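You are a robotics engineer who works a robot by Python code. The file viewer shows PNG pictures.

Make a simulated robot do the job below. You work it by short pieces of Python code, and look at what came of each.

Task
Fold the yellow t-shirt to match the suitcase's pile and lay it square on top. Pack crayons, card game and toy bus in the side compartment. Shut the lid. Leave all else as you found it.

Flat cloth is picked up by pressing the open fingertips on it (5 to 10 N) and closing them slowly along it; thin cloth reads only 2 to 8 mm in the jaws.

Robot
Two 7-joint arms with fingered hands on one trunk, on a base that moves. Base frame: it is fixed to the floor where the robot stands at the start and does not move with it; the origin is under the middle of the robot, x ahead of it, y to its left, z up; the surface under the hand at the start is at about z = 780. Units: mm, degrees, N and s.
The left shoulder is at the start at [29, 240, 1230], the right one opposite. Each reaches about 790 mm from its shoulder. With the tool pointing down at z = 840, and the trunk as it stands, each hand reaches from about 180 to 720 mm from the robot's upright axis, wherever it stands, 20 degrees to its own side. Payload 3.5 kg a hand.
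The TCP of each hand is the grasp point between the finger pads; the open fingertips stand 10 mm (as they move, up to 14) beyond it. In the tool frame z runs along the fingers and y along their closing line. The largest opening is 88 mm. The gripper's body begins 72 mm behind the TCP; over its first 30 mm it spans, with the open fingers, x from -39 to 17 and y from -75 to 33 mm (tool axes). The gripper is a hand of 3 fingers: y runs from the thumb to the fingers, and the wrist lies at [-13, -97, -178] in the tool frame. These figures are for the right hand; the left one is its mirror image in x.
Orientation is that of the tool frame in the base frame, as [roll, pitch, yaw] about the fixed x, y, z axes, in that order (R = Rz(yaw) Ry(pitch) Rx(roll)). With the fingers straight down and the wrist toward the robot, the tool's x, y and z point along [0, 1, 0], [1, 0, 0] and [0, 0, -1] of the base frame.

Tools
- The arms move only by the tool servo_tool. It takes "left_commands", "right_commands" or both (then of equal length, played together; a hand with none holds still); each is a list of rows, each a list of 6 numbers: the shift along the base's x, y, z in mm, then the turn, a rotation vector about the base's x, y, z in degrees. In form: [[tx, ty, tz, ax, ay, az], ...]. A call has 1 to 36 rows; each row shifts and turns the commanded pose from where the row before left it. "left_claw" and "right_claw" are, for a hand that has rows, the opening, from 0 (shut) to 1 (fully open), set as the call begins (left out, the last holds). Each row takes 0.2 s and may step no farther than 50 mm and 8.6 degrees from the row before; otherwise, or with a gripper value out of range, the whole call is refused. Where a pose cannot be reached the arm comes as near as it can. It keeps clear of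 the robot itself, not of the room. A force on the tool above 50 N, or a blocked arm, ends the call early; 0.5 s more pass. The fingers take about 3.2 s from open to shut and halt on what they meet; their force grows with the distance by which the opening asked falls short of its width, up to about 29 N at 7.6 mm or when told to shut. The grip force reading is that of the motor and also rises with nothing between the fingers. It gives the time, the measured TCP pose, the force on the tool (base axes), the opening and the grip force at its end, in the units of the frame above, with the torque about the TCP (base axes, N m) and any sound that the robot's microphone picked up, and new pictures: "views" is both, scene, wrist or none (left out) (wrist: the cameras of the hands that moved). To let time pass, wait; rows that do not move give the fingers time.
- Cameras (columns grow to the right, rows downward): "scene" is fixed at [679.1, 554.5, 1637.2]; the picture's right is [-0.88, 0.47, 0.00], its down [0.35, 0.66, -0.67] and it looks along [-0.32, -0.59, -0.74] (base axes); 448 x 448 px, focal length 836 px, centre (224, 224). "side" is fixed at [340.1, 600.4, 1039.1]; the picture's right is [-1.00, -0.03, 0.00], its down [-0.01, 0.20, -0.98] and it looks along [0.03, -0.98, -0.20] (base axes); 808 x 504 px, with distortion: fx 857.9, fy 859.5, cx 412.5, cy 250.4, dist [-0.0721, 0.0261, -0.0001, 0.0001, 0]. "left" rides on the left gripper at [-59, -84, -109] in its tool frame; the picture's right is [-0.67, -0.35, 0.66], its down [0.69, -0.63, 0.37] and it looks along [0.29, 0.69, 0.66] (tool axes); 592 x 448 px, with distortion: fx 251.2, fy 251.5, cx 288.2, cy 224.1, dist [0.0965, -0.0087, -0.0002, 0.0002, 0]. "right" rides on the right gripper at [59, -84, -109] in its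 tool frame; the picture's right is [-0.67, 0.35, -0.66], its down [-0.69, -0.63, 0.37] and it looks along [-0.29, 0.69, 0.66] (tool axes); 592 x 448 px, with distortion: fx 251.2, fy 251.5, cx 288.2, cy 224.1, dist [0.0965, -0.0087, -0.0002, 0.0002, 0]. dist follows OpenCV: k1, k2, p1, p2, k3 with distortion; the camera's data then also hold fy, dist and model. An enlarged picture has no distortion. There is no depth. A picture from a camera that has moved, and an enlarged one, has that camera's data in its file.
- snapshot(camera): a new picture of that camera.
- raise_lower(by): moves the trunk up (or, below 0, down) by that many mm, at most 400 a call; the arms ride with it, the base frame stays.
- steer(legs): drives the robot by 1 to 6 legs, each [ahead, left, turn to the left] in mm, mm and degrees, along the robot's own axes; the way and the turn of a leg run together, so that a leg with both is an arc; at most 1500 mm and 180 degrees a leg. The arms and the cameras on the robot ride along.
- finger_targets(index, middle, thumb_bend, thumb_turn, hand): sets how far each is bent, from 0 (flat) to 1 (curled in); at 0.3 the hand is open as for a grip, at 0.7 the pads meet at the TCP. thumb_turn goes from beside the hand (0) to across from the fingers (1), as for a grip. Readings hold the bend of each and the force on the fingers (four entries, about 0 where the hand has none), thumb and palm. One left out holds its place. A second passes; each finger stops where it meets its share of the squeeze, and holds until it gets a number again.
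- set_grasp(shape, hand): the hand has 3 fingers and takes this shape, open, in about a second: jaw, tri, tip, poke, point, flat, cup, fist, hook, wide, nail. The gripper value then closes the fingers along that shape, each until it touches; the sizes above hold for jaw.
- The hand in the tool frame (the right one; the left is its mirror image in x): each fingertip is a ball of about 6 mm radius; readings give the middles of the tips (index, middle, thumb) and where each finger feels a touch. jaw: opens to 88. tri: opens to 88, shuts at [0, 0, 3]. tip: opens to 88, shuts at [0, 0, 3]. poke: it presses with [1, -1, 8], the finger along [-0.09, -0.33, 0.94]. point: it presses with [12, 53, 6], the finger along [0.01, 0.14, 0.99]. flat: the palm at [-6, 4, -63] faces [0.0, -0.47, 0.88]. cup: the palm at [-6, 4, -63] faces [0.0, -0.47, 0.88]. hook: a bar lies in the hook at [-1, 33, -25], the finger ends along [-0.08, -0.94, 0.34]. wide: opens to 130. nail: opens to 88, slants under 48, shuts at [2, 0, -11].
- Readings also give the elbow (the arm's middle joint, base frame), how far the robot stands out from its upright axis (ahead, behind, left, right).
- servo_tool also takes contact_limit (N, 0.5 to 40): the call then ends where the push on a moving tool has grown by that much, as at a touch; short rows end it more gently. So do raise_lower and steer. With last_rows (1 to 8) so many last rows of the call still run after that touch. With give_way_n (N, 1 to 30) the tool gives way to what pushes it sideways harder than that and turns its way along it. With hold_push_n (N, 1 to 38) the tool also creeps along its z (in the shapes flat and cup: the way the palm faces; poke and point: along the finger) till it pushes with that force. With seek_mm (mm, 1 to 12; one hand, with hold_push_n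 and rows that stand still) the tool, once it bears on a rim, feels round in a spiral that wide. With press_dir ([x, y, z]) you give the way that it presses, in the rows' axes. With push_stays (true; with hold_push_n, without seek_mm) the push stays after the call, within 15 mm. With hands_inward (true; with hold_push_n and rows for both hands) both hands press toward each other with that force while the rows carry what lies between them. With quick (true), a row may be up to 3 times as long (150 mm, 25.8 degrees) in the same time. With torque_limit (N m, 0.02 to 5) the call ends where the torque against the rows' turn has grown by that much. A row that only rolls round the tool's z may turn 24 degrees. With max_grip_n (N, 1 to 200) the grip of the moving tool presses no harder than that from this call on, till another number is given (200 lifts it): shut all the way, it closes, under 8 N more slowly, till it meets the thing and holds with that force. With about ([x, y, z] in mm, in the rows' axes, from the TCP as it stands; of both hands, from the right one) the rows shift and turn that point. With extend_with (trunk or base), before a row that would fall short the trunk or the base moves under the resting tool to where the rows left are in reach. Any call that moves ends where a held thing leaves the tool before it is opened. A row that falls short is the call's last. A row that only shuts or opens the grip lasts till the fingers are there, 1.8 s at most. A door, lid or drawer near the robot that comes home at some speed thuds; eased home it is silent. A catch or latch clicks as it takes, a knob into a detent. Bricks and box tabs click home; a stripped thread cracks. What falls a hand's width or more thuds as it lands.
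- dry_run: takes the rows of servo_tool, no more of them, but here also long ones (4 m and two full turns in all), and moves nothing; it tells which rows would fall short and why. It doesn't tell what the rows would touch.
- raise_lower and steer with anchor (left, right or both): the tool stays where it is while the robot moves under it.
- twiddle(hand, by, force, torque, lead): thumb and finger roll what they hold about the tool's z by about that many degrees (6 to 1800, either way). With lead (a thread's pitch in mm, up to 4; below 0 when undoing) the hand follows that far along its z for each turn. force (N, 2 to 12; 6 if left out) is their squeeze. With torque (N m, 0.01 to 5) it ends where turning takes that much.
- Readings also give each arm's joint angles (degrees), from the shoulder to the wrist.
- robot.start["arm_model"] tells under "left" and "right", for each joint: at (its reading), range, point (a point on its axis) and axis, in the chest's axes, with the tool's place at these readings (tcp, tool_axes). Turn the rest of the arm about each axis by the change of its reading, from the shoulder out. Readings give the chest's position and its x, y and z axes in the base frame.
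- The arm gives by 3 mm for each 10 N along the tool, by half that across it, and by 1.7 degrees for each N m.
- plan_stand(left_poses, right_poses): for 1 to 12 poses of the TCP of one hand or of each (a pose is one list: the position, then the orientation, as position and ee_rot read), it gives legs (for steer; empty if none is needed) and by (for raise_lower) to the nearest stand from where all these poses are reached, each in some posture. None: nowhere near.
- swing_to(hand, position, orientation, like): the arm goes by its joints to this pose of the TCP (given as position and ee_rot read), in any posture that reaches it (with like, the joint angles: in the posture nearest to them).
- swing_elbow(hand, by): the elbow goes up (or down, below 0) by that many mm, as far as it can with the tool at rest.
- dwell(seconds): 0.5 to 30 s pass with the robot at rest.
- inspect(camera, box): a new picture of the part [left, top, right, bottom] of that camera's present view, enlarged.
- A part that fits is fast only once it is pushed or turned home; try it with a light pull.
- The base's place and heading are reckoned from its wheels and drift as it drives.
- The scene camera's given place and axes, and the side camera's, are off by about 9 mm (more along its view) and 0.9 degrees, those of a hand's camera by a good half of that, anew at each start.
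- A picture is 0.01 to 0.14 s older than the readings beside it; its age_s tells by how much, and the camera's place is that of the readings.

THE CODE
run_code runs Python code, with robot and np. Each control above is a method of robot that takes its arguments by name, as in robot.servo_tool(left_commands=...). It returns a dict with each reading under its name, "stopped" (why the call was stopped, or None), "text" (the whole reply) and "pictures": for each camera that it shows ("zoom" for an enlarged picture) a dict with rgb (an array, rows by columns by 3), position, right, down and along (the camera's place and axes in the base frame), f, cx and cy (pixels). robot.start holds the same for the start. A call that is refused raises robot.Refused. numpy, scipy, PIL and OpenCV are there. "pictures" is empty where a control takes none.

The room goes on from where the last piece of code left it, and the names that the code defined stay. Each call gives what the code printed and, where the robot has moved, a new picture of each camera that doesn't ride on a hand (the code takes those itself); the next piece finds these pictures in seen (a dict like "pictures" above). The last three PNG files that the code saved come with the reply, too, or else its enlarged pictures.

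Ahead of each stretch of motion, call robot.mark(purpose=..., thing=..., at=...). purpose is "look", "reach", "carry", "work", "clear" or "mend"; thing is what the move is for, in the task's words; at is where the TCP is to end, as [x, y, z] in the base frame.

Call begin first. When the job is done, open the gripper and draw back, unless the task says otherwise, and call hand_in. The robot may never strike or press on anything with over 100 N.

Request:
begin()

```text
The code runs in /workdir/runs/start0.
time: 0.0
left_position: [382.0, 133.9, 909.3]
left_ee_rot: [-179.9, 0.0, 89.9]
left_ft_force: [0.0, 0.0, 0.0]
left_wrist_torque: [0.0, 0.0, 0.0]
left_finger_gap: 87.8
left_finger_force: 0.0
left_shape: jaw
left_bend: [0.3, 0.3, 0.3, 0.97]
left_finger forces: [0.0, 0.0, 0.1, 0.0, 0.0, 0.1]
left_fingertips: [[-4.9, 48.9, 1.7], [8.7, 49.6, 2.8], [-0.3, -50.5, 2.0]]
left_joint angles: [1.5, -8.8, -15.1, 128.8, 20.2, -112.1, 42.9]
left_elbow: [46.0, 187.0, 933.0]
right_position: [435.1, -170.0, 969.3]
right_ee_rot: [-179.9, 0.0, 90.0]
right_ft_force: [0.0, 0.0, 0.0]
right_wrist_torque: [0.0, 0.0, 0.0]
right_finger_gap: 87.5
right_finger_force: 0.0
right_shape: jaw
right_bend: [0.3, 0.3, 0.3, 0.97]
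right_finger forces: [0.1, 0.1, 0.1, 0.0, 0.0, 0.0]
right_fingertips: [[4.4, 48.9, 2.1], [-9.0, 50.4, 2.4], [-0.4, -50.2, 1.4]]
right_joint angles: [19.7, 5.5, -8.9, 126.0, 47.1, -132.0, 63.3]
right_elbow: [144.0, -256.0, 949.0]
trunk travel left (down, up): [-306.0, 148.0]
robot x, y, heading: [4.1, -0.2, -0.2]
stands out: [500.0, 230.0, 300.0, 310.0]
chest position: [-10.2, -0.3, 1231.0]
chest axes: [[0.9981, 0.0, -0.0612], [0.0, 1.0, 0.0003], [0.0612, -0.0003, 0.9981]]
at 0 s; pictures: scene, side
```

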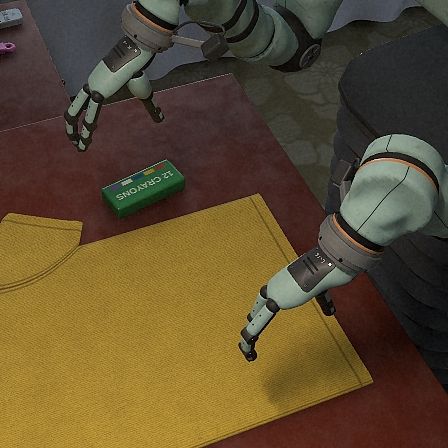

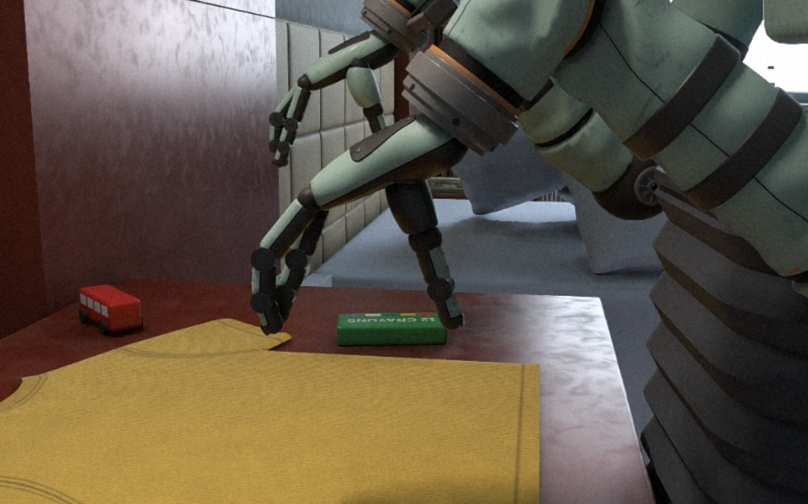

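```python
import numpy as np, cv2
from PIL import Image
print(robot.start.keys())
print(robot.start['arm_model'])
for c in ['left','right']:
    r=robot.snapshot(camera=c)
    p=r['pictures'][c]
    print({k:v for k,v in p.items() if k!='rgb'})
    Image.fromarray(p['rgb']).resize((1184,896),Image.LANCZOS).save(c+'0.png')
for c,p in robot.start['pictures'].items(): print(c,{k:v for k,v in p.items() if k!='rgb'})
```

```text
dict_keys(['stopped', 'text', 'time', 'left_position', 'left_ee_rot', 'left_ft_force', 'left_wrist_torque', 'left_finger_gap', 'left_finger_force', 'left_shape', 'left_bend', 'left_finger forces', 'left_fingertips', 'left_joint angles', 'left_elbow', 'right_position', 'right_ee_rot', 'right_ft_force', 'right_wrist_torque', 'right_finger_gap', 'right_finger_force', 'right_shape', 'right_bend', 'right_finger forces', 'right_fingertips', 'right_joint angles', 'right_elbow', 'trunk travel left (down, up)', 'robot x, y, heading', 'stands out', 'chest position', 'chest axes', 'pictures', 'arm_model'])
{'left': {'at': [1.53, -8.82, -15.05, 128.78, 20.18, -112.14, 42.89], 'range': [[-66.0, 170.0], [-23.0, 147.0], [-147.0, 147.0], [2.0, 144.0], [-164.0, 164.0], [-164.0, 164.0], [-172.0, 172.0]], 'point': [[38.2, 173.3, 1.1], [38.7, 240.7, 1.1], [41.0, 226.8, -88.2], [74.2, 186.8, -294.5], [159.3, 168.5, -254.2], [302.0, 147.2, -124.0], [337.7, 147.1, -165.8]], 'axis': [[0.0004, -0.9554, -0.2953], [0.9996, -0.0079, 0.027], [-0.0255, 0.1538, 0.9878], [-0.2712, -0.9521, 0.1412], [-0.7341, 0.1097, -0.6701], [-0.7736, -0.6337, -0.0027], [-0.6497, 0.0005, 0.7602]], 'slides': [False, False, False, False, False, False, False], 'tcp': [409.6, 134.4, -295.5], 'tool_axes': [[0.001, 1.0, 0.0001], [0.9981, -0.001, 0.0613], [0.0613, 0.0, -0.9981]]}, 'right': {'at': [19.73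, 5.47, -8.9, 126.02, 47.11, -131.97, 63.28], 'range': [[-66.0, 170.0], [-23.0, 147.0], [-147.0, 147.0], [2.0, 144.0], [-164.0, 164.0], [-164.0, 164.0], [-172.0, 172.0]], 'point': [[38.2, -172.7, 1.2], [44.9, -239.7, 2.3], [74.9, -246.8, -82.6], [171.4, -256.1, -272.0], [244.9, -230.8, -215.8], [351.4, -182.2, -60.6], [387.1, -182.2, -102.5]], 'axis': [[-0.0004, -0.9553, 0.2958], [-0.9408, -0.0998, -0.3239], [0.3319, -0.0786, -0.94], [0.2132, -0.9645, 0.1559], [0.548, 0.2501, 0.7982], [0.9129, -0.3896, 0.122], [0.6494, -0.0003, -0.7605]], 'slides': [False, False, False, False, False, False, False], 'tcp': [459.0, -169.6, -232.2], 'tool_axes': [[0.0003, 1.0, -0.0002], [0.9981, -0.0003, 0.061], [0.061, -0.0002, -0.9981]]}}
{'position': array([ 298.8,   75.7, 1019.9]), 'right': array([-0.3512, -0.6676, -0.6565]), 'down': array([-0.6285,  0.6878, -0.3633]), 'along': array([ 0.694 ,  0.2851, -0.6611]), 'f': 251.2, 'cx': 288.2, 'cy': 224.1, 'fy': 251.5, 'dist': array([ 0.0965, -0.0087, -0.0002,  0.0002,  0.    ]), 'model': 'radial', 'age_s': 0.052}
{'position': array([ 351.7, -111.1, 1078.9]), 'right': array([ 0.3487, -0.6718,  0.6535]), 'down': array([-0.6314, -0.6837, -0.3659]), 'along': array([ 0.6926, -0.2851, -0.6625]), 'f': 251.2, 'cx': 288.2, 'cy': 224.1, 'fy': 251.5, 'dist': array([ 0.0965, -0.0087, -0.0002,  0.0002,  0.    ]), 'model': 'radial', 'age_s': 0.048}
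scene {'position': array([ 679.1,  554.5, 1637.2]), 'right': array([-0.8809,  0.4733,  0.    ]), 'down': array([ 0.3521,  0.6554, -0.6682]), 'along': array([-0.3162, -0.5886, -0.744 ]), 'f': 836.0, 'cx': 224.0, 'cy': 224.0, 'age_s': 0.033}
right {'position': array([ 351.7, -111.1, 1078.9]), 'right': array([ 0.3487, -0.6718,  0.6535]), 'down': array([-0.6314, -0.6837, -0.3659]), 'along': array([ 0.6926, -0.2851, -0.6625]), 'f': 251.2, 'cx': 288.2, 'cy': 224.1, 'fy': 251.5, 'dist': array([ 0.0965, -0.0087, -0.0002,  0.0002,  0.    ]), 'model': 'radial', 'age_s': 0.048}
left {'position': array([ 298.8,   75.7, 1019.9]), 'right': array([-0.3512, -0.6676, -0.6565]), 'down': array([-0.6285,  0.6878, -0.3633]), 'along': array([ 0.694 ,  0.2851, -0.6611]), 'f': 251.2, 'cx': 288.2, 'cy': 224.1, 'fy': 251.5, 'dist': array([ 0.0965, -0.0087, -0.0002,  0.0002,  0.    ]), 'model': 'radial', 'age_s': 0.052}
side {'position': array([ 340.1,  600.4, 1039.1]), 'right': array([-0.9994, -0.0341,  0.    ]), 'down': array([-0.0068,  0.2008, -0.9796]), 'along': array([ 0.0334, -0.979 , -0.2009]), 'f': 857.9, 'cx': 412.5, 'cy': 250.4, 'fy': 859.5, 'dist': array([-0.0721,  0.0261, -0.0001,  0.0001,  0.    ]), 'model': 'radial', 'age_s': 0.061}
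at 0 s; pictures: left0.png, right0.png
```

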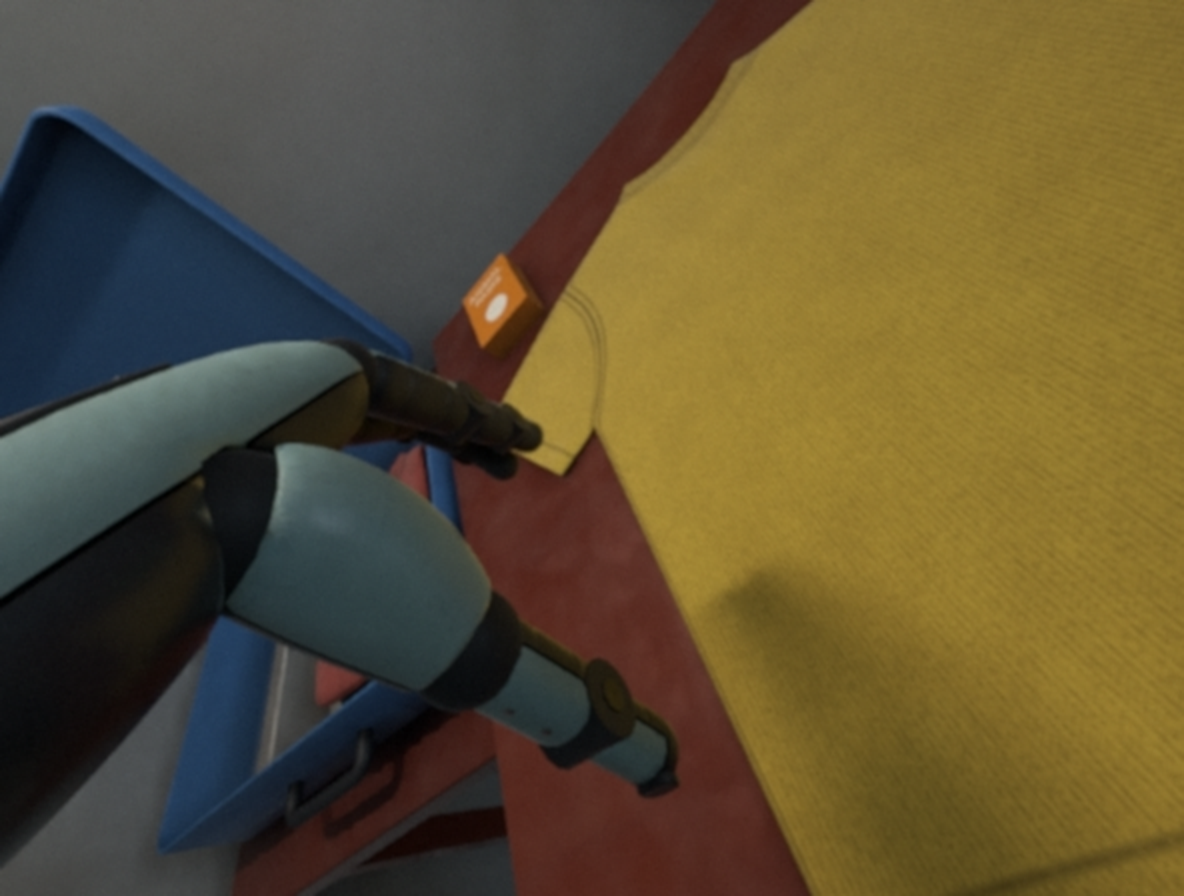

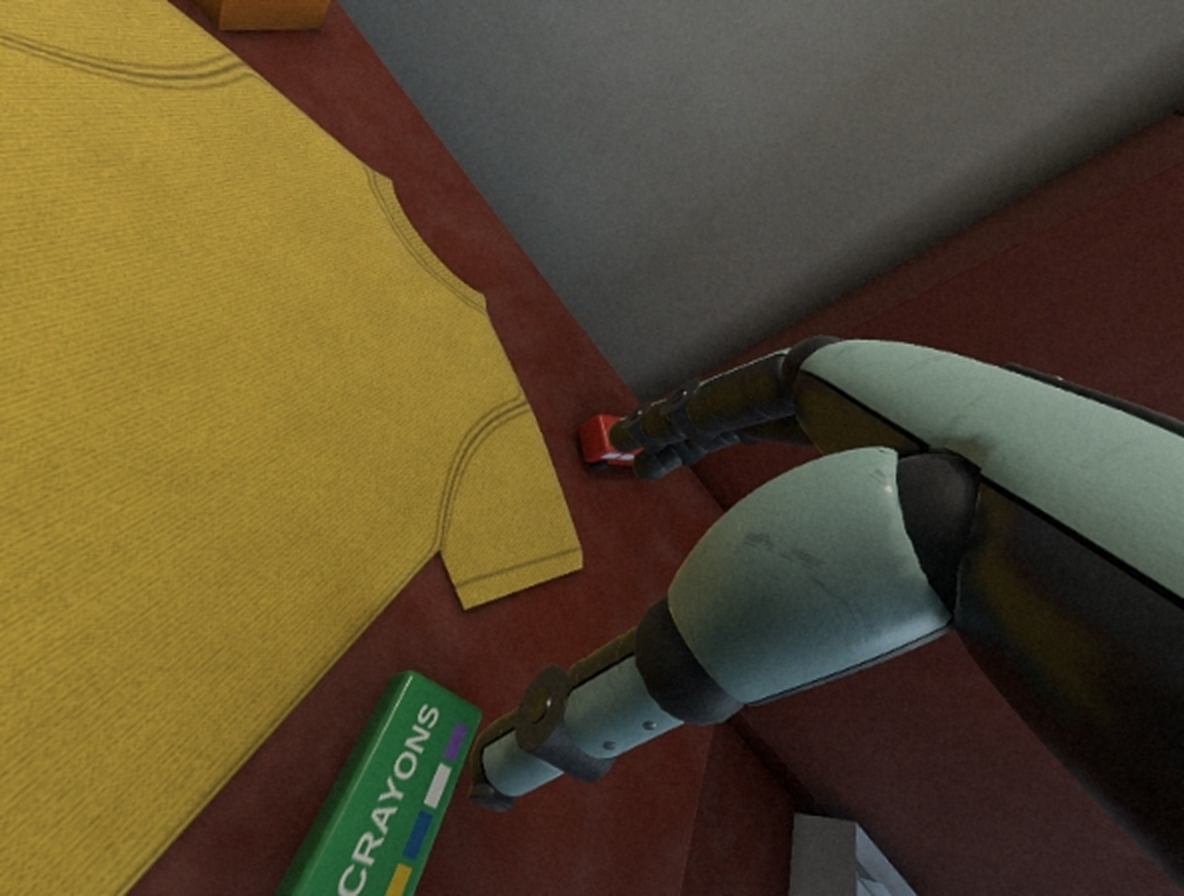

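```python
from scipy.spatial.transform import Rotation as Rot
def proj(p,P):
    P=np.asarray(P,float); d=P-p['position']
    x=d@p['right']; y=d@p['down']; z=d@p['along']
    z=np.where(z<1e-3,np.nan,z)
    xn=x/z; yn=y/z
    if p.get('dist') is not None:
        k1,k2,p1,p2,k3=p['dist']; r2=xn*xn+yn*yn
        f=1+k1*r2+k2*r2*r2+k3*r2**3
        bad=r2>3.5
        xd=xn*f+2*p1*xn*yn+p2*(r2+2*xn*xn); yd=yn*f+p1*(r2+2*yn*yn)+2*p2*xn*yn
        xn=np.where(bad,np.nan,xd); yn=np.where(bad,np.nan,yd)
    return np.stack([p['cx']+p['f']*xn,p['cy']+p.get('fy',p['f'])*yn],-1)
def ray(p,u,v):
    xn=(u-p['cx'])/p['f']; yn=(v-p['cy'])/p.get('fy',p['f'])
    if p.get('dist') is not None:
        k1,k2,p1,p2,k3=p['dist']; x,y=xn,yn
        for i in range(30):
            r2=x*x+y*y; f=1+k1*r2+k2*r2*r2+k3*r2**3
            x=(xn-(2*p1*x*y+p2*(r2+2*x*x)))/f; y=(yn-(p1*(r2+2*y*y)+2*p2*x*y))/f
        xn,yn=x,y
    d=p['along']+xn*p['right']+yn*p['down']
    return d/np.linalg.norm(d)
def hit(p,u,v,z):
    d=ray(p,u,v); t=(z-p['position'][2])/d[2]
    return p['position']+t*d
def tri(*obs):
    A=np.zeros((3,3)); b=np.zeros(3)
    for p,u,v in obs:
        d=ray(p,u,v); M=np.eye(3)-np.outer(d,d); A+=M; b+=M@p['position']
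    X=np.linalg.solve(A,b)
    res=[round(float(np.linalg.norm(np.cross(X-p['position'],ray(p,u,v)))),1) for p,u,v in obs]
    return X.round(1),res
def top(p,z,xr,yr,s=1.0,grid=50,gain=1.0):
    # image up = +x, left = +y
    xs=np.arange(xr[1],xr[0],-1/s); ys=np.arange(yr[1],yr[0],-1/s)
    X,Y=np.meshgrid(xs,ys,indexing='ij')
    uv=proj(p,np.stack([X,Y,np.full_like(X,z)],-1)); uv=np.nan_to_num(uv,nan=-10).astype(np.float32)
    im=cv2.remap(p['rgb'],uv[...,0],uv[...,1],cv2.INTER_CUBIC)
    im=np.clip(im.astype(float)*gain,0,255).astype(np.uint8)
    if grid:
        ov=im.copy()
        for x in range(int(np.ceil(xr[0]/grid))*grid,int(xr[1])+1,grid):
            r=int(round((xr[1]-x)*s)); cv2.line(ov,(0,r),(im.shape[1],r),(0,255,255),1)
        for y in range(int(np.ceil(yr[0]/grid))*grid,int(yr[1])+1,grid):
            c=int(round((yr[1]-y)*s)); cv2.line(ov,(c,0),(c,im.shape[0]),(0,255,255),1)
        im=cv2.addWeighted(im,0.75,ov,0.25,0)
        for x in range(int(np.ceil(xr[0]/grid))*grid,int(xr[1])+1,grid):
            r=int(round((xr[1]-x)*s)); cv2.putText(im,str(x),(2,r-2),0,0.4,(255,255,255),1)
        for y in range(int(np.ceil(yr[0]/grid))*grid,int(yr[1])+1,grid):
            c=int(round((yr[1]-y)*s)); cv2.putText(im,str(y),(c+2,12),0,0.4,(255,255,255),1)
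    return im
def save(im,n): Image.fromarray(im).save(n)
S0=robot.start['pictures']
for c in ['left','right','scene']:
    save(top(S0[c],780,(150,1000),(-550,650),1.0,gain=1.3),'t_'+c+'.png')
```

```text
at 0 s; pictures: t_left.png, t_right.png, t_scene.png
```

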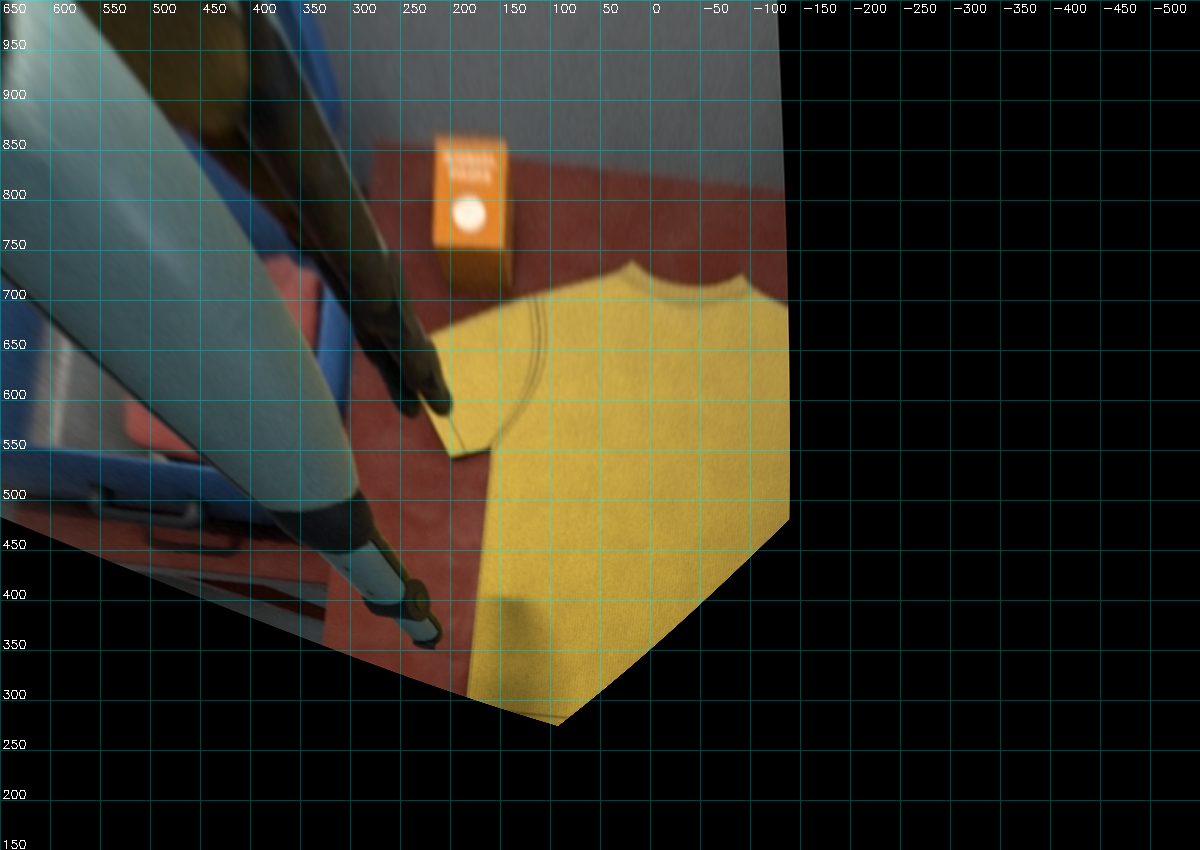

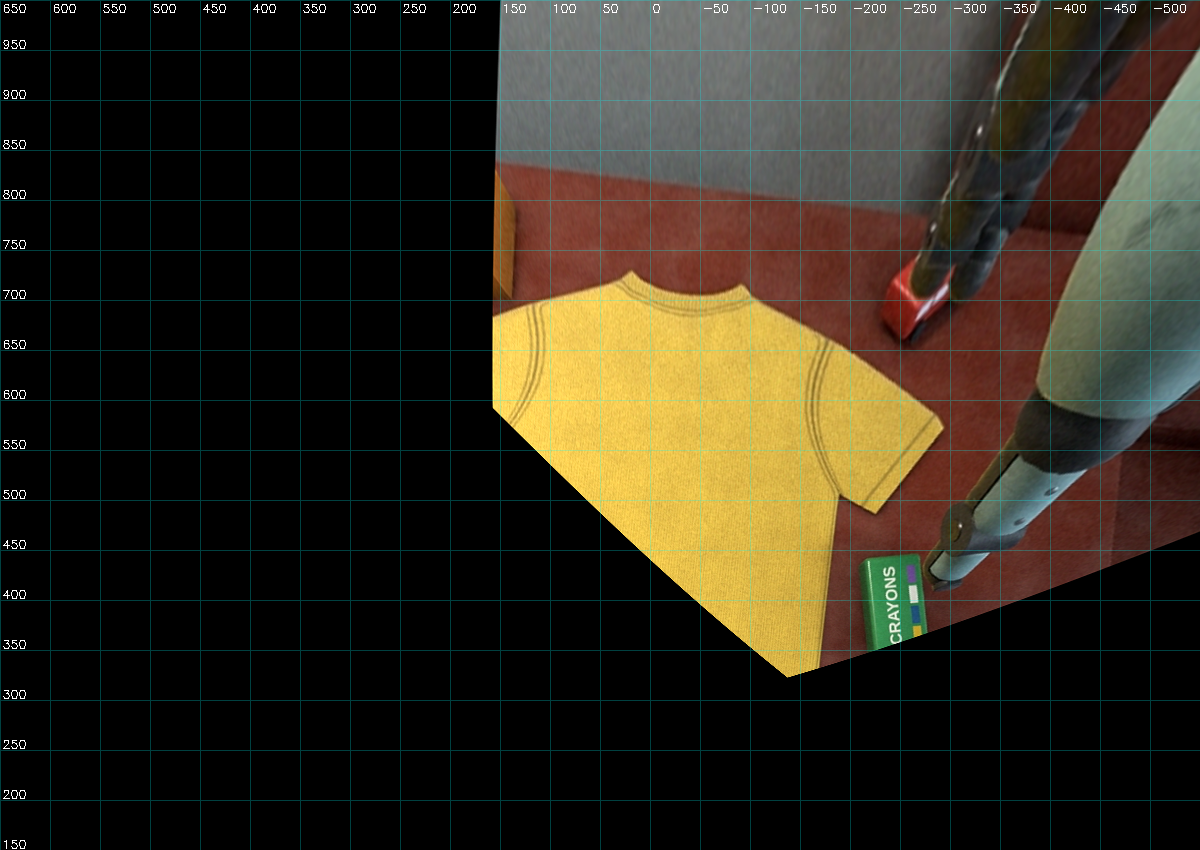

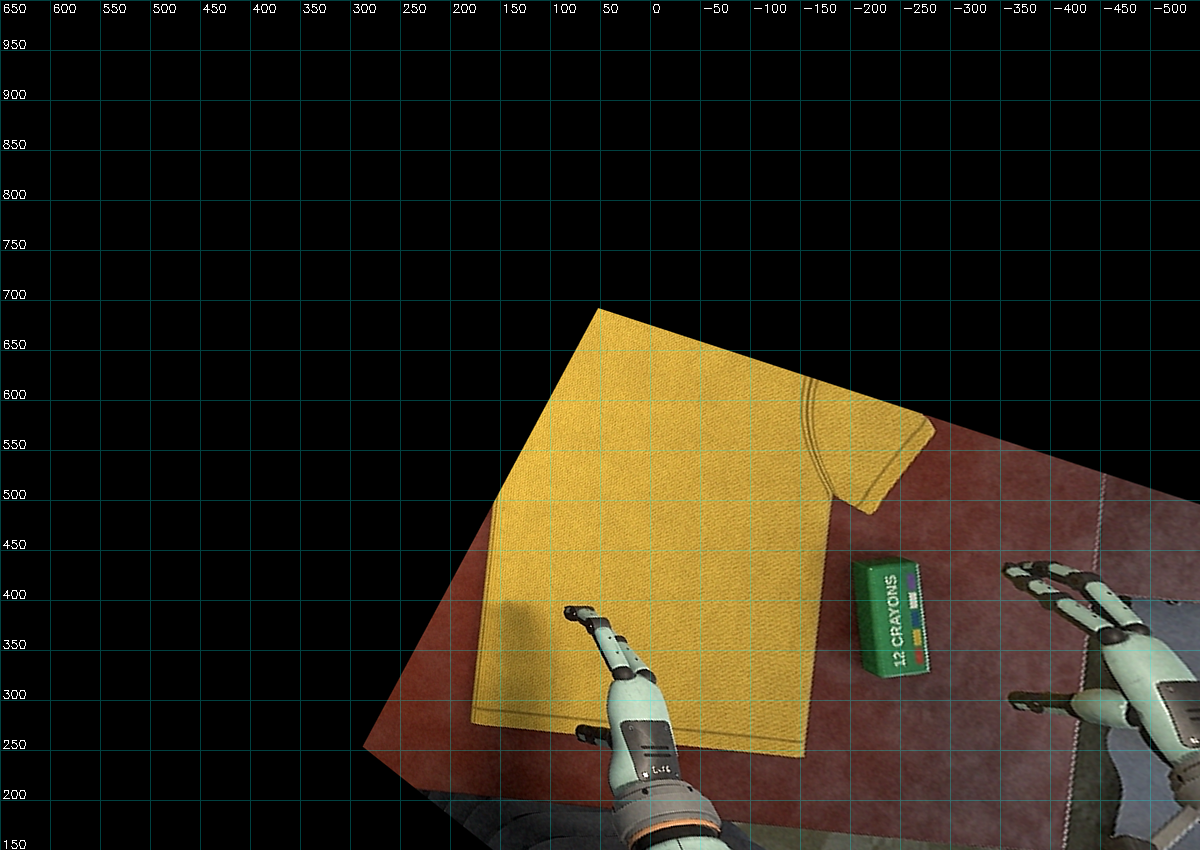

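```python
r=robot.inspect(camera='left',box=[0,150,300,448]); z1=r['pictures']['zoom']; print(z1['rgb'].shape,{k:v for k,v in z1.items() if k!='rgb'})
r=robot.inspect(camera='left',box=[200,100,320,220]); z2=r['pictures']['zoom']
r=robot.inspect(camera='side',box=[30,240,190,360]); z3=r['pictures']['zoom']
```

```text
(450, 592, 3) {'position': array([ 298.8,   75.7, 1019.9]), 'right': array([-0.3512, -0.6676, -0.6565]), 'down': array([-0.6285,  0.6878, -0.3633]), 'along': array([ 0.694 ,  0.2851, -0.6611]), 'f': 398.7, 'cx': 443.3, 'cy': 116.4, 'age_s': 0.052}
at 0 s; pictures: 004_zoom.png, 005_zoom.png, 006_zoom.png
```

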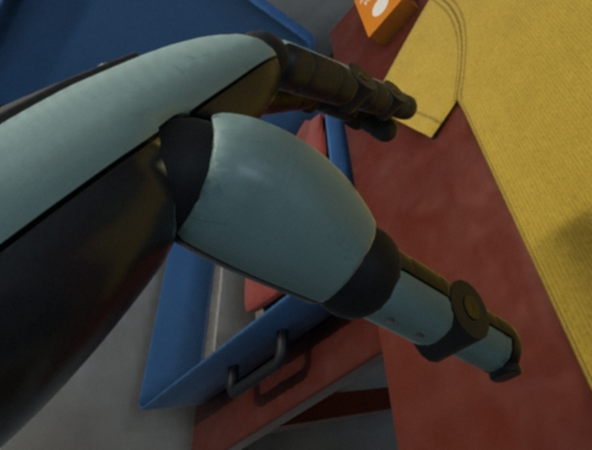

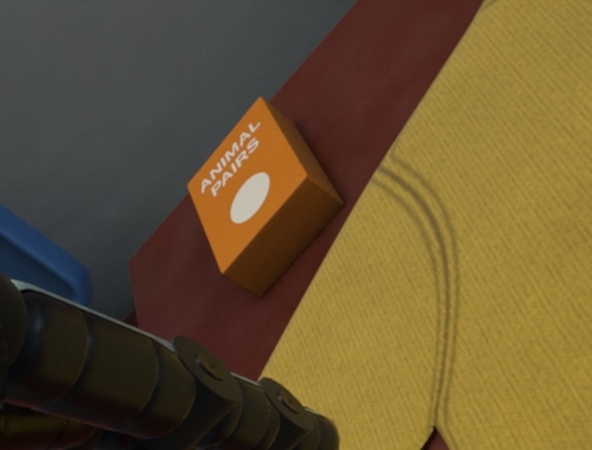

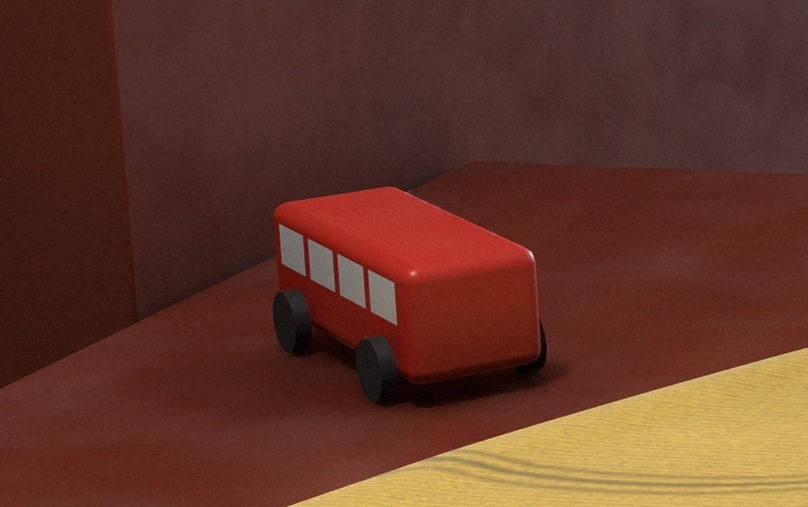

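```python
ST=dict(robot.start)
def upd(r):
    global ST
    for k,v in r.items():
        if k!='pictures': ST[k]=v
    return r
def RM(e): return Rot.from_euler('xyz',e,degrees=True)
def pose(h): return np.array(ST[h+'_position'],float), RM(ST[h+'_ee_rot'])
R0=Rot.from_matrix(np.array([[0,1,0],[1,0,0],[0,0,-1.]]).T)
def ori(yaw=0,tilt=0,roll=0):
    # yaw: turn left from straight ahead; tilt>0: fingers point forward; roll about the heading
    return Rot.from_euler('z',yaw,degrees=True)*Rot.from_euler('x',roll,degrees=True)*Rot.from_euler('y',-tilt,degrees=True)*R0
CAMT={}
for h in ['left','right']:
    P,R=pose(h); c=S0[h]
    CAMT[h]=dict(position=R.inv().apply(c['position']-P),right=R.inv().apply(c['right']),down=R.inv().apply(c['down']),along=R.inv().apply(c['along']))
def vcam(h,P,R):
    c=dict(S0[h]); t=CAMT[h]
    c['position']=np.array(P)+R.apply(t['position'])
    for k in ['right','down','along']: c[k]=R.apply(t[k])
    return c
from scipy.interpolate import PchipInterpolator
from scipy.spatial.transform import Slerp
def path(start,wps,N=200):
    Ps=[np.array(start[0],float)]+[np.array(w[0],float) for w in wps]; Rs=[start[1]]
    for w in wps: Rs.append(w[1] if w[1] is not None else Rs[-1])
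    return np.array(Ps),Rs
def mkrows(plan,step=40,ang=7,ease=True,n=None):
    # plan: hand -> list of (pos,Rot); same count of waypoints for both hands
    D={h:path(pose(h),w) for h,w in plan.items()}
    K=len(next(iter(D.values()))[0])
    seg=np.zeros(K-1)
    for h,(Ps,Rs) in D.items():
        for i in range(K-1):
            seg[i]=max(seg[i],np.linalg.norm(Ps[i+1]-Ps[i])/step,np.degrees((Rs[i+1]*Rs[i].inv()).magnitude())/ang,1e-3)
    t=np.r_[0,np.cumsum(seg)]
    m=n or max(1,int(np.ceil(t[-1]*(1.2 if ease else 1))))
    while True:
        u=np.linspace(0,1,m+1)
        if ease and m>2: u=0.65*u+0.35*(3*u*u-2*u**3)
        tt=np.clip(u*t[-1],0,t[-1]); out={}; ok=True
        for h,(Ps,Rs) in D.items():
            pp=PchipInterpolator(t,Ps)(tt) if K>2 else Ps[0]+np.outer(tt/t[-1],Ps[1]-Ps[0])
            rr=Slerp(t,Rot.concatenate(Rs))(tt)
            rows=np.c_[np.diff(pp,axis=0),np.degrees((rr[1:]*rr[:-1].inv()).as_rotvec())]
            if np.linalg.norm(rows[:,:3],axis=1).max()>49.5 or np.linalg.norm(rows[:,3:],axis=1).max()>8.5: ok=False
            out[h+'_commands']=rows.round(3).tolist()
        if ok: return out
        m+=1
def show(r,hs=('left','right')):
    print('t',r.get('time'),'stopped:',r.get('stopped'))
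    for h in hs:
        print(' ',h,r[h+'_position'],r[h+'_ee_rot'],'F',r[h+'_ft_force'],'gap',r[h+'_finger_gap'],'grip',r[h+'_finger_force'])
    extra=[l for l in r['text'].split('\n') if not l.startswith(('left_','right_','time','chest','stands','trunk','robot x'))]
    if extra: print('  ',extra)
def dry(plan,**k):
    r=robot.dry_run(**mkrows(plan,**k)); print(r['text']); return r
def go(plan,step=40,ang=7,ease=True,n=None,quiet=False,**kw):
    rows=mkrows(plan,step,ang,ease,n)
    r=upd(robot.servo_tool(**rows,**kw))
    if not quiet: show(r,list(plan))
    return r
pts=np.array([(500,340,760),(550,760,760),(800,310,760),(850,720,760),(900,300,1080),(950,720,1080)])
for P,R in [((400,430,1030),ori(40)),((430,470,1050),ori(35,-5)),((420,450,1060),ori(45,0))]:
    c=vcam('left',P,R); print(c['position'].round(),(2*proj(c,pts)).round().tolist())
    dry({'left':[(P,R)]})
```

```text
[ 374.  332. 1140.] [[1050.0, 489.0], [546.0, 472.0], [1060.0, 76.0], [608.0, 256.0], [nan, nan], [410.0, -58.0]]
every row is in reach
left fingertips at the last pose, as now bent (base frame): [[439.0, 458.0, 1030.0], [431.0, 469.0, 1029.0], [360.0, 398.0, 1030.0]]
[ 403.  380. 1167.] [[1098.0, 498.0], [546.0, 500.0], [1041.0, 84.0], [586.0, 271.0], [nan, nan], [360.0, -51.0]]
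every row is in reach
left fingertips at the last pose, as now bent (base frame): [[472.0, 494.0, 1045.0], [464.0, 506.0, 1044.0], [388.0, 442.0, 1055.0]]
[ 402.  350. 1170.] [[1139.0, 558.0], [583.0, 473.0], [1192.0, 96.0], [658.0, 252.0], [nan, nan], [481.0, -83.0]]
every row is in reach
left fingertips at the last pose, as now bent (base frame): [[457.0, 481.0, 1059.0], [448.0, 492.0, 1058.0], [384.0, 415.0, 1060.0]]
at 0 s; pictures: scene, side
```

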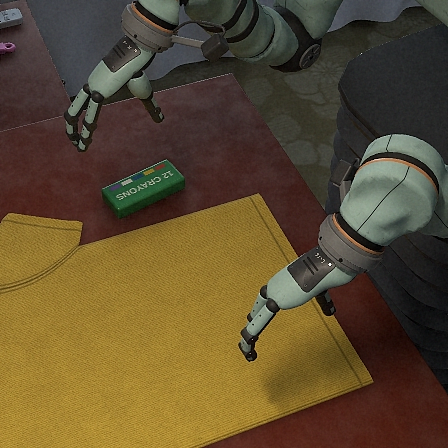

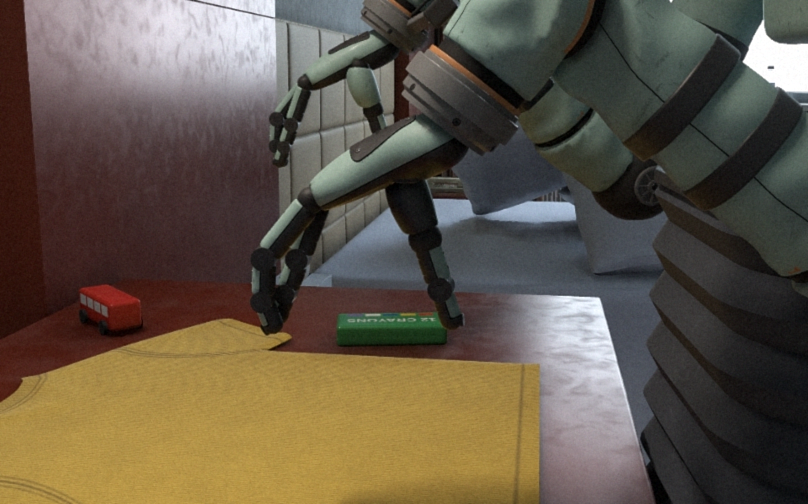

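```python
P,R=(470,490,1040),ori(30,-6)
c=vcam('left',P,R); print(c['position'].round(),(2*proj(c,pts)).round().tolist())
rr=dry({'left':[(P,R)]})
if 'every row' in rr['text']:
    robot.mark(purpose='look',thing="suitcase's pile",at=list(P))
    r=go({'left':[(P,R)]})
    L1=robot.snapshot(camera='left')['pictures']['left']
    def big(p,n,s=2,gain=1.3): 
        im=Image.fromarray(np.clip(p['rgb']*float(gain),0,255).astype(np.uint8)); im.resize((int(im.width*s),int(im.height*s)),Image.LANCZOS).save(n)
    big(L1,'l1.png')
```

```text
[ 437.  404. 1159.] [[1158.0, 535.0], [541.0, 551.0], [1023.0, 103.0], [566.0, 305.0], [nan, nan], [311.0, -6.0]]
every row is in reach
left fingertips at the last pose, as now bent (base frame): [[513.0, 510.0, 1034.0], [507.0, 523.0, 1033.0], [426.0, 465.0, 1045.0]]
t 3.6 stopped: None
  left [469.3, 489.7, 1041.3] [-174.1, 0.0, 120.0] F [1.2, -0.6, 0.2] gap 87.8 grip 0.0
   ["left joints allow a turn about the tool's z of: [120.0, -130.0]"]
at 4 s; pictures: scene, side, l1.png
```

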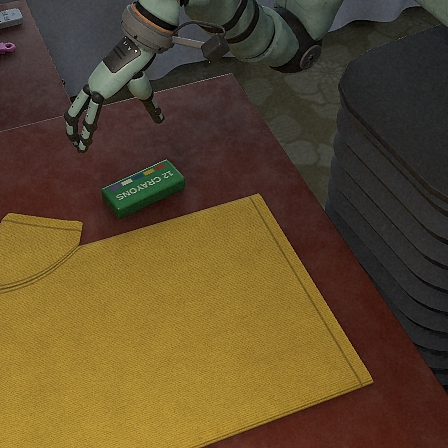

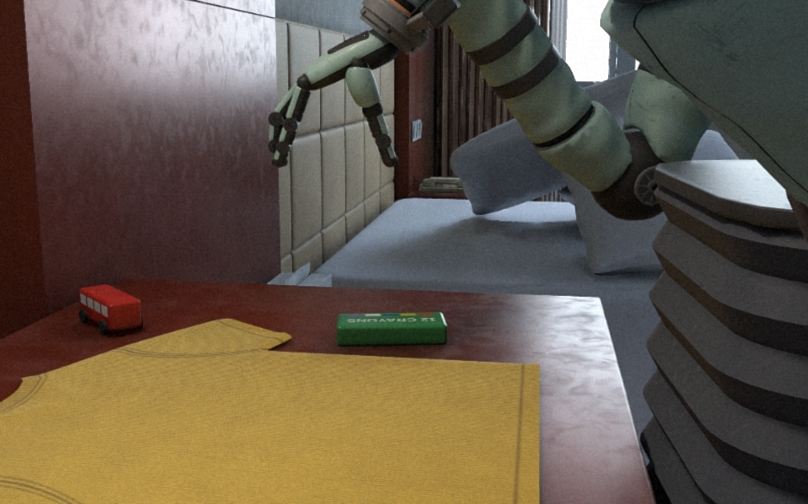

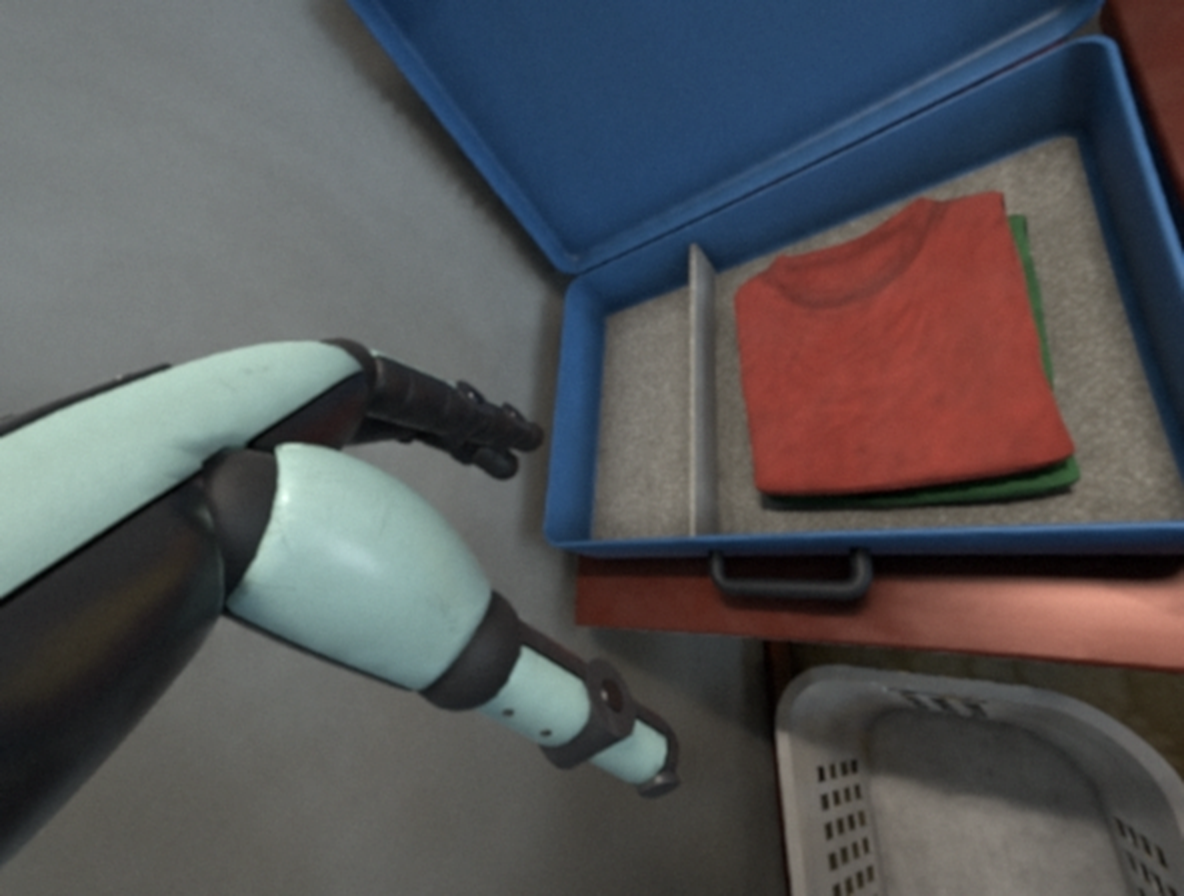

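```python
r=robot.inspect(camera='left',box=[350,80,560,270]); z4=r['pictures']['zoom']; big(z4,'z4.png',2)
r=robot.inspect(camera='left',box=[260,100,460,320]); z5=r['pictures']['zoom']; big(z5,'z5.png',2)
big(z1,'z1.png',2,1.6)
L0=S0['left']
def t2(*o): return tri(*[(p,u/2,v/2) for p,u,v in o])
print('pile near-left',t2((L0,318,700),(L1,757,488)))
print('pile far-right',t2((L0,421,446),(L1,1003,193)))
print('rim near-left',t2((L0,160,850),(L1,547,540)))
print('handle L',t2((L0,292,818),(L1,722,592)),'R',t2((L0,362,765),(L1,862,592)))
print('divider near',t2((L0,256,775),(L1,695,535)))
```

```text
pile near-left (array([562.9, 520.6, 779. ]), [2.0, 2.0])
pile far-right (array([727.9, 336.3, 774.5]), [1.0, 1.0])
rim near-left (array([545.7, 710.8, 808.8]), [0.4, 0.4])
handle L (array([490.9, 561.7, 774.7]), [3.0, 3.0]) R (array([482.9, 470.2, 771.6]), [2.4, 2.4])
divider near (array([528.4, 565.3, 803. ]), [1.2, 1.2])
at 4 s; pictures: z4.png, z5.png, z1.png
```

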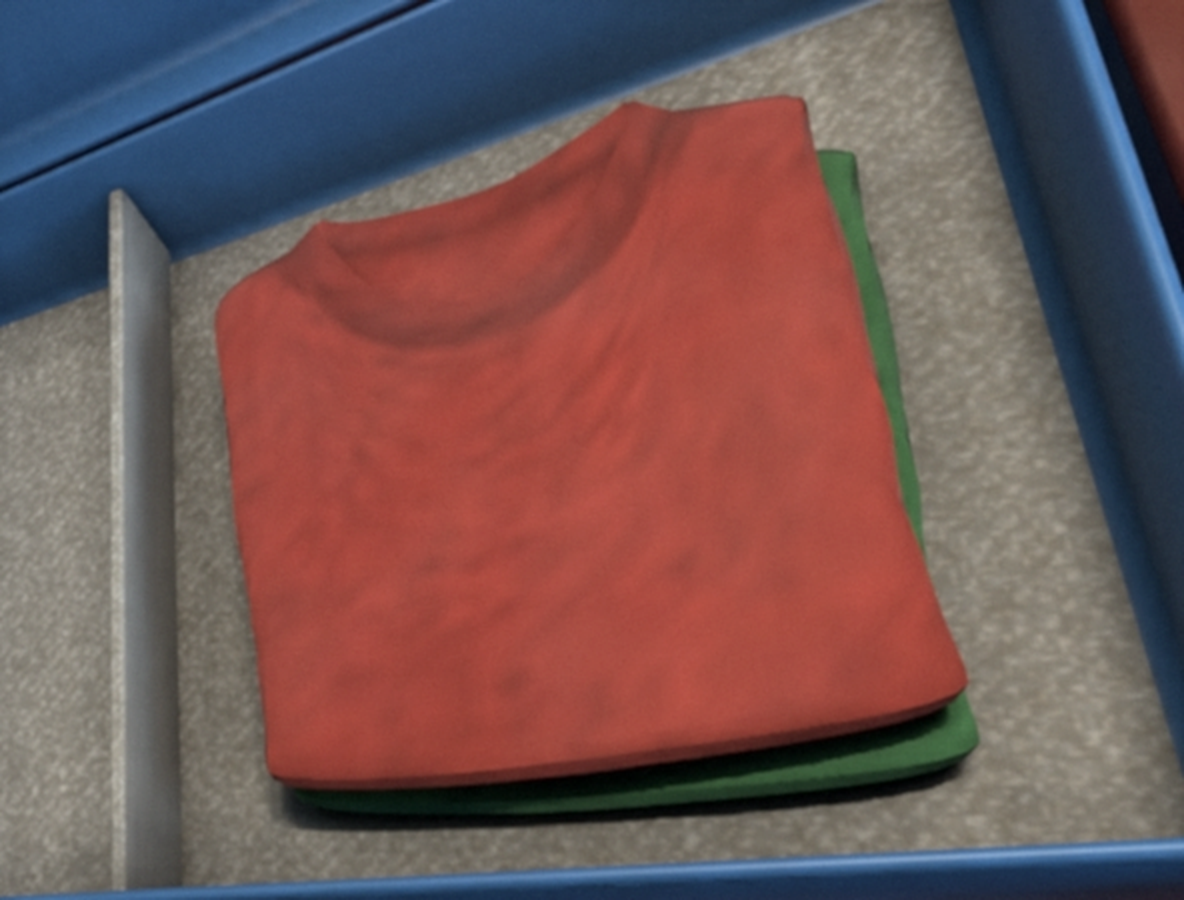

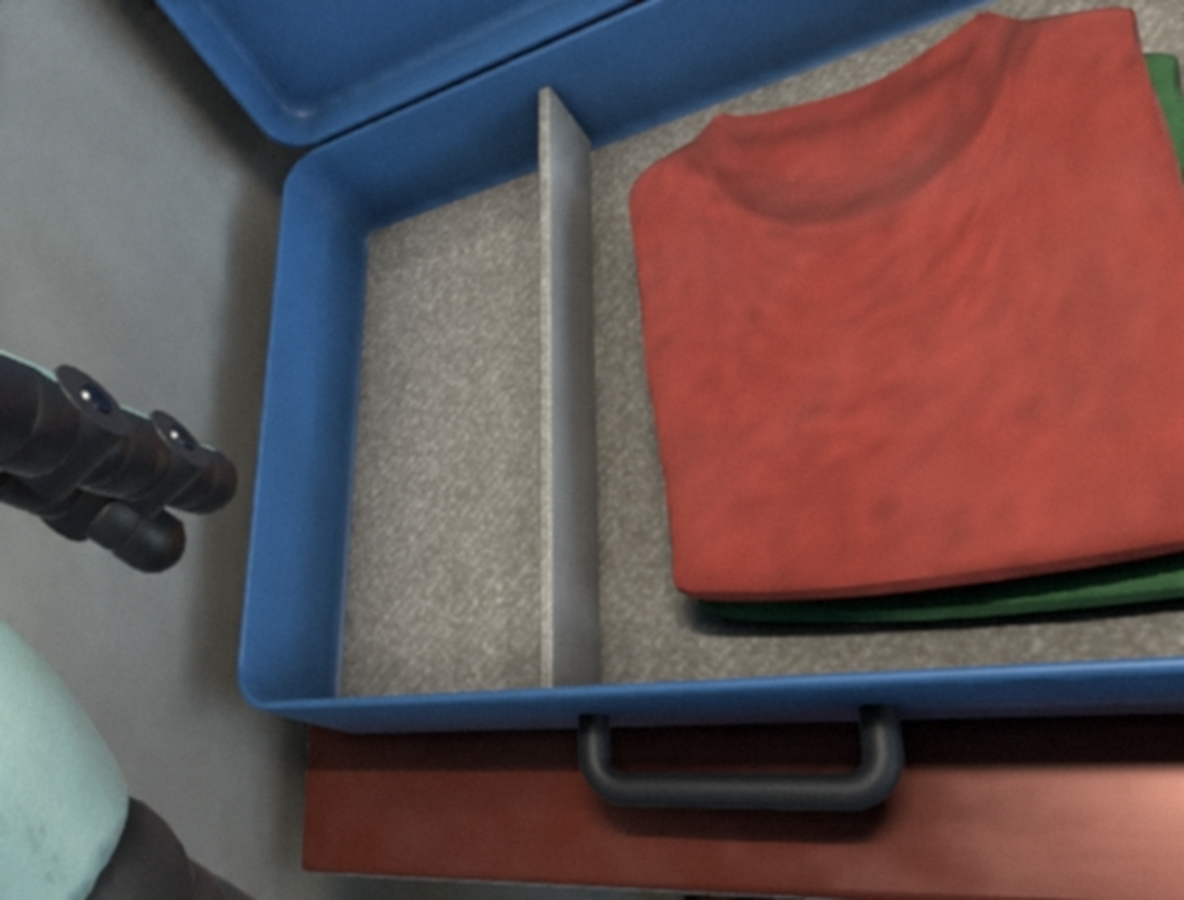

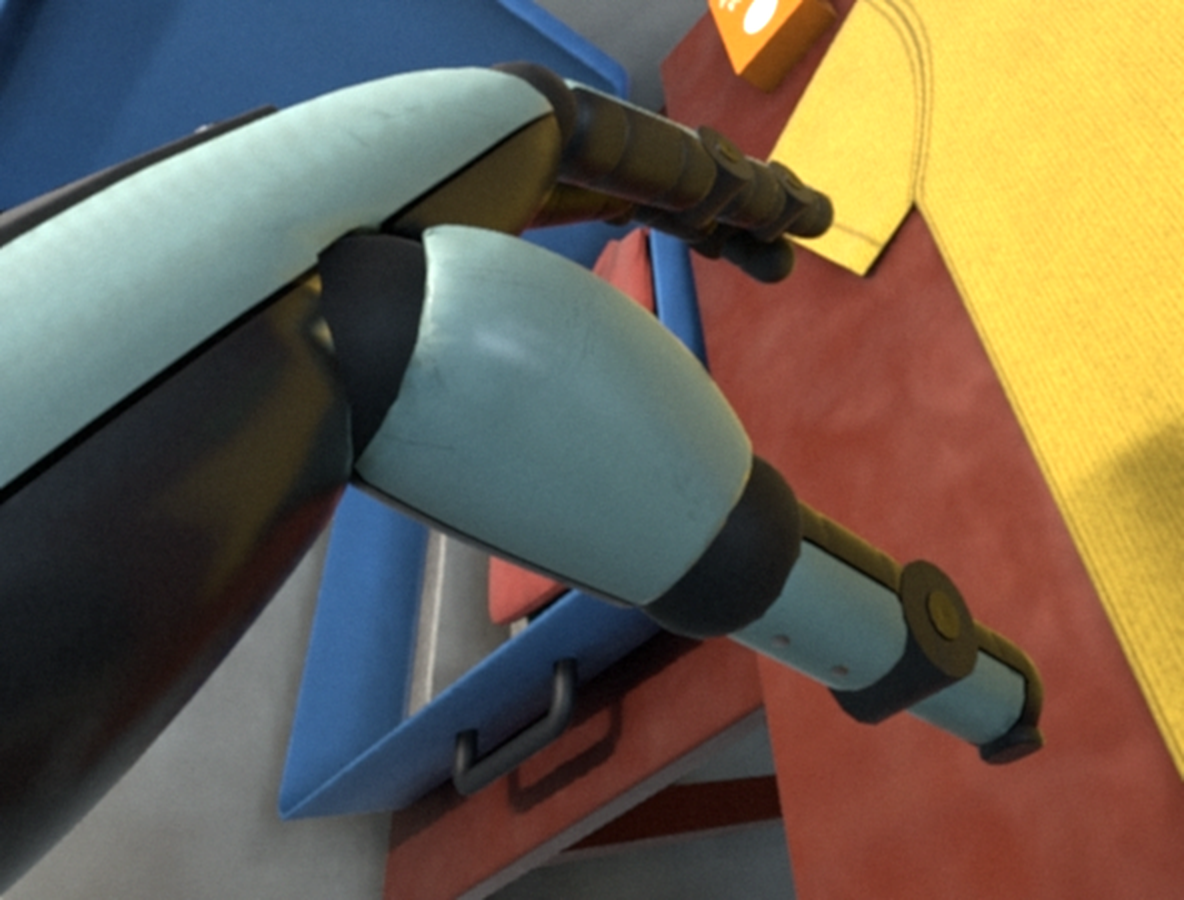

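```python
save(top(z4,777,(500,800),(270,570),3,grid=20,gain=1.3),'a.png')
save(top(L1,809,(400,900),(230,780),2,grid=50,gain=1.3),'b.png')
for n,(u,v) in dict(nl=(757,488),nr=(1075,450),fr=(1003,193),fl=(736,298),cl=(780,255),cr=(924,198)).items(): print(n,hit(L1,u/2,v/2,777).round())
# lid corner etc
print('lid top right L0 ray',ray(L0,25,55))
print('floor: div far top',hit(L1,693/2,245/2,803).round())
for z in (720,730,740,750):
    print(z,[hit(L1,u/2,v/2,z).round().tolist() for u,v in [(718,271),(607,315),(1076,138)]])
for z in (0,150,300):
    print('basket',z,[hit(L1,u/2,v/2,z).round().tolist() for u,v in [(778,720),(820,668),(1060,692),(1184,790),(790,895)]])
print('bench',[hit(L1,u/2,v/2,730).round().tolist() for u,v in [(577,625),(1184,668),(578,560)]])
```

```text
nl [562. 522. 777.]
nr [546. 355. 777.]
fr [725. 337. 777.]
fl [739. 512. 777.]
cl [762. 470. 777.]
cr [750. 373. 777.]
lid top right L0 ray [0.93564667 0.33195344 0.11988418]
floor: div far top [796. 534. 803.]
720 [[828.0, 542.0, 720.0], [845.0, 687.0, 720.0], [786.0, 286.0, 720.0]]
730 [[819.0, 539.0, 730.0], [836.0, 680.0, 730.0], [778.0, 288.0, 730.0]]
740 [[810.0, 535.0, 740.0], [826.0, 674.0, 740.0], [770.0, 291.0, 740.0]]
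750 [[801.0, 532.0, 750.0], [817.0, 667.0, 750.0], [762.0, 294.0, 750.0]]
basket 0 [[344.0, 810.0, 0.0], [436.0, 711.0, 0.0], [408.0, 388.0, 0.0], [301.0, 311.0, 0.0], [84.0, 848.0, 0.0]]
basket 150 [[356.0, 758.0, 150.0], [436.0, 672.0, 150.0], [412.0, 390.0, 150.0], [319.0, 323.0, 150.0], [129.0, 791.0, 150.0]]
basket 300 [[368.0, 705.0, 300.0], [436.0, 632.0, 300.0], [416.0, 392.0, 300.0], [336.0, 335.0, 300.0], [175.0, 733.0, 300.0]]
bench [[477.0, 739.0, 730.0], [439.0, 349.0, 730.0], [542.0, 736.0, 730.0]]
at 4 s; pictures: a.png, b.png
```

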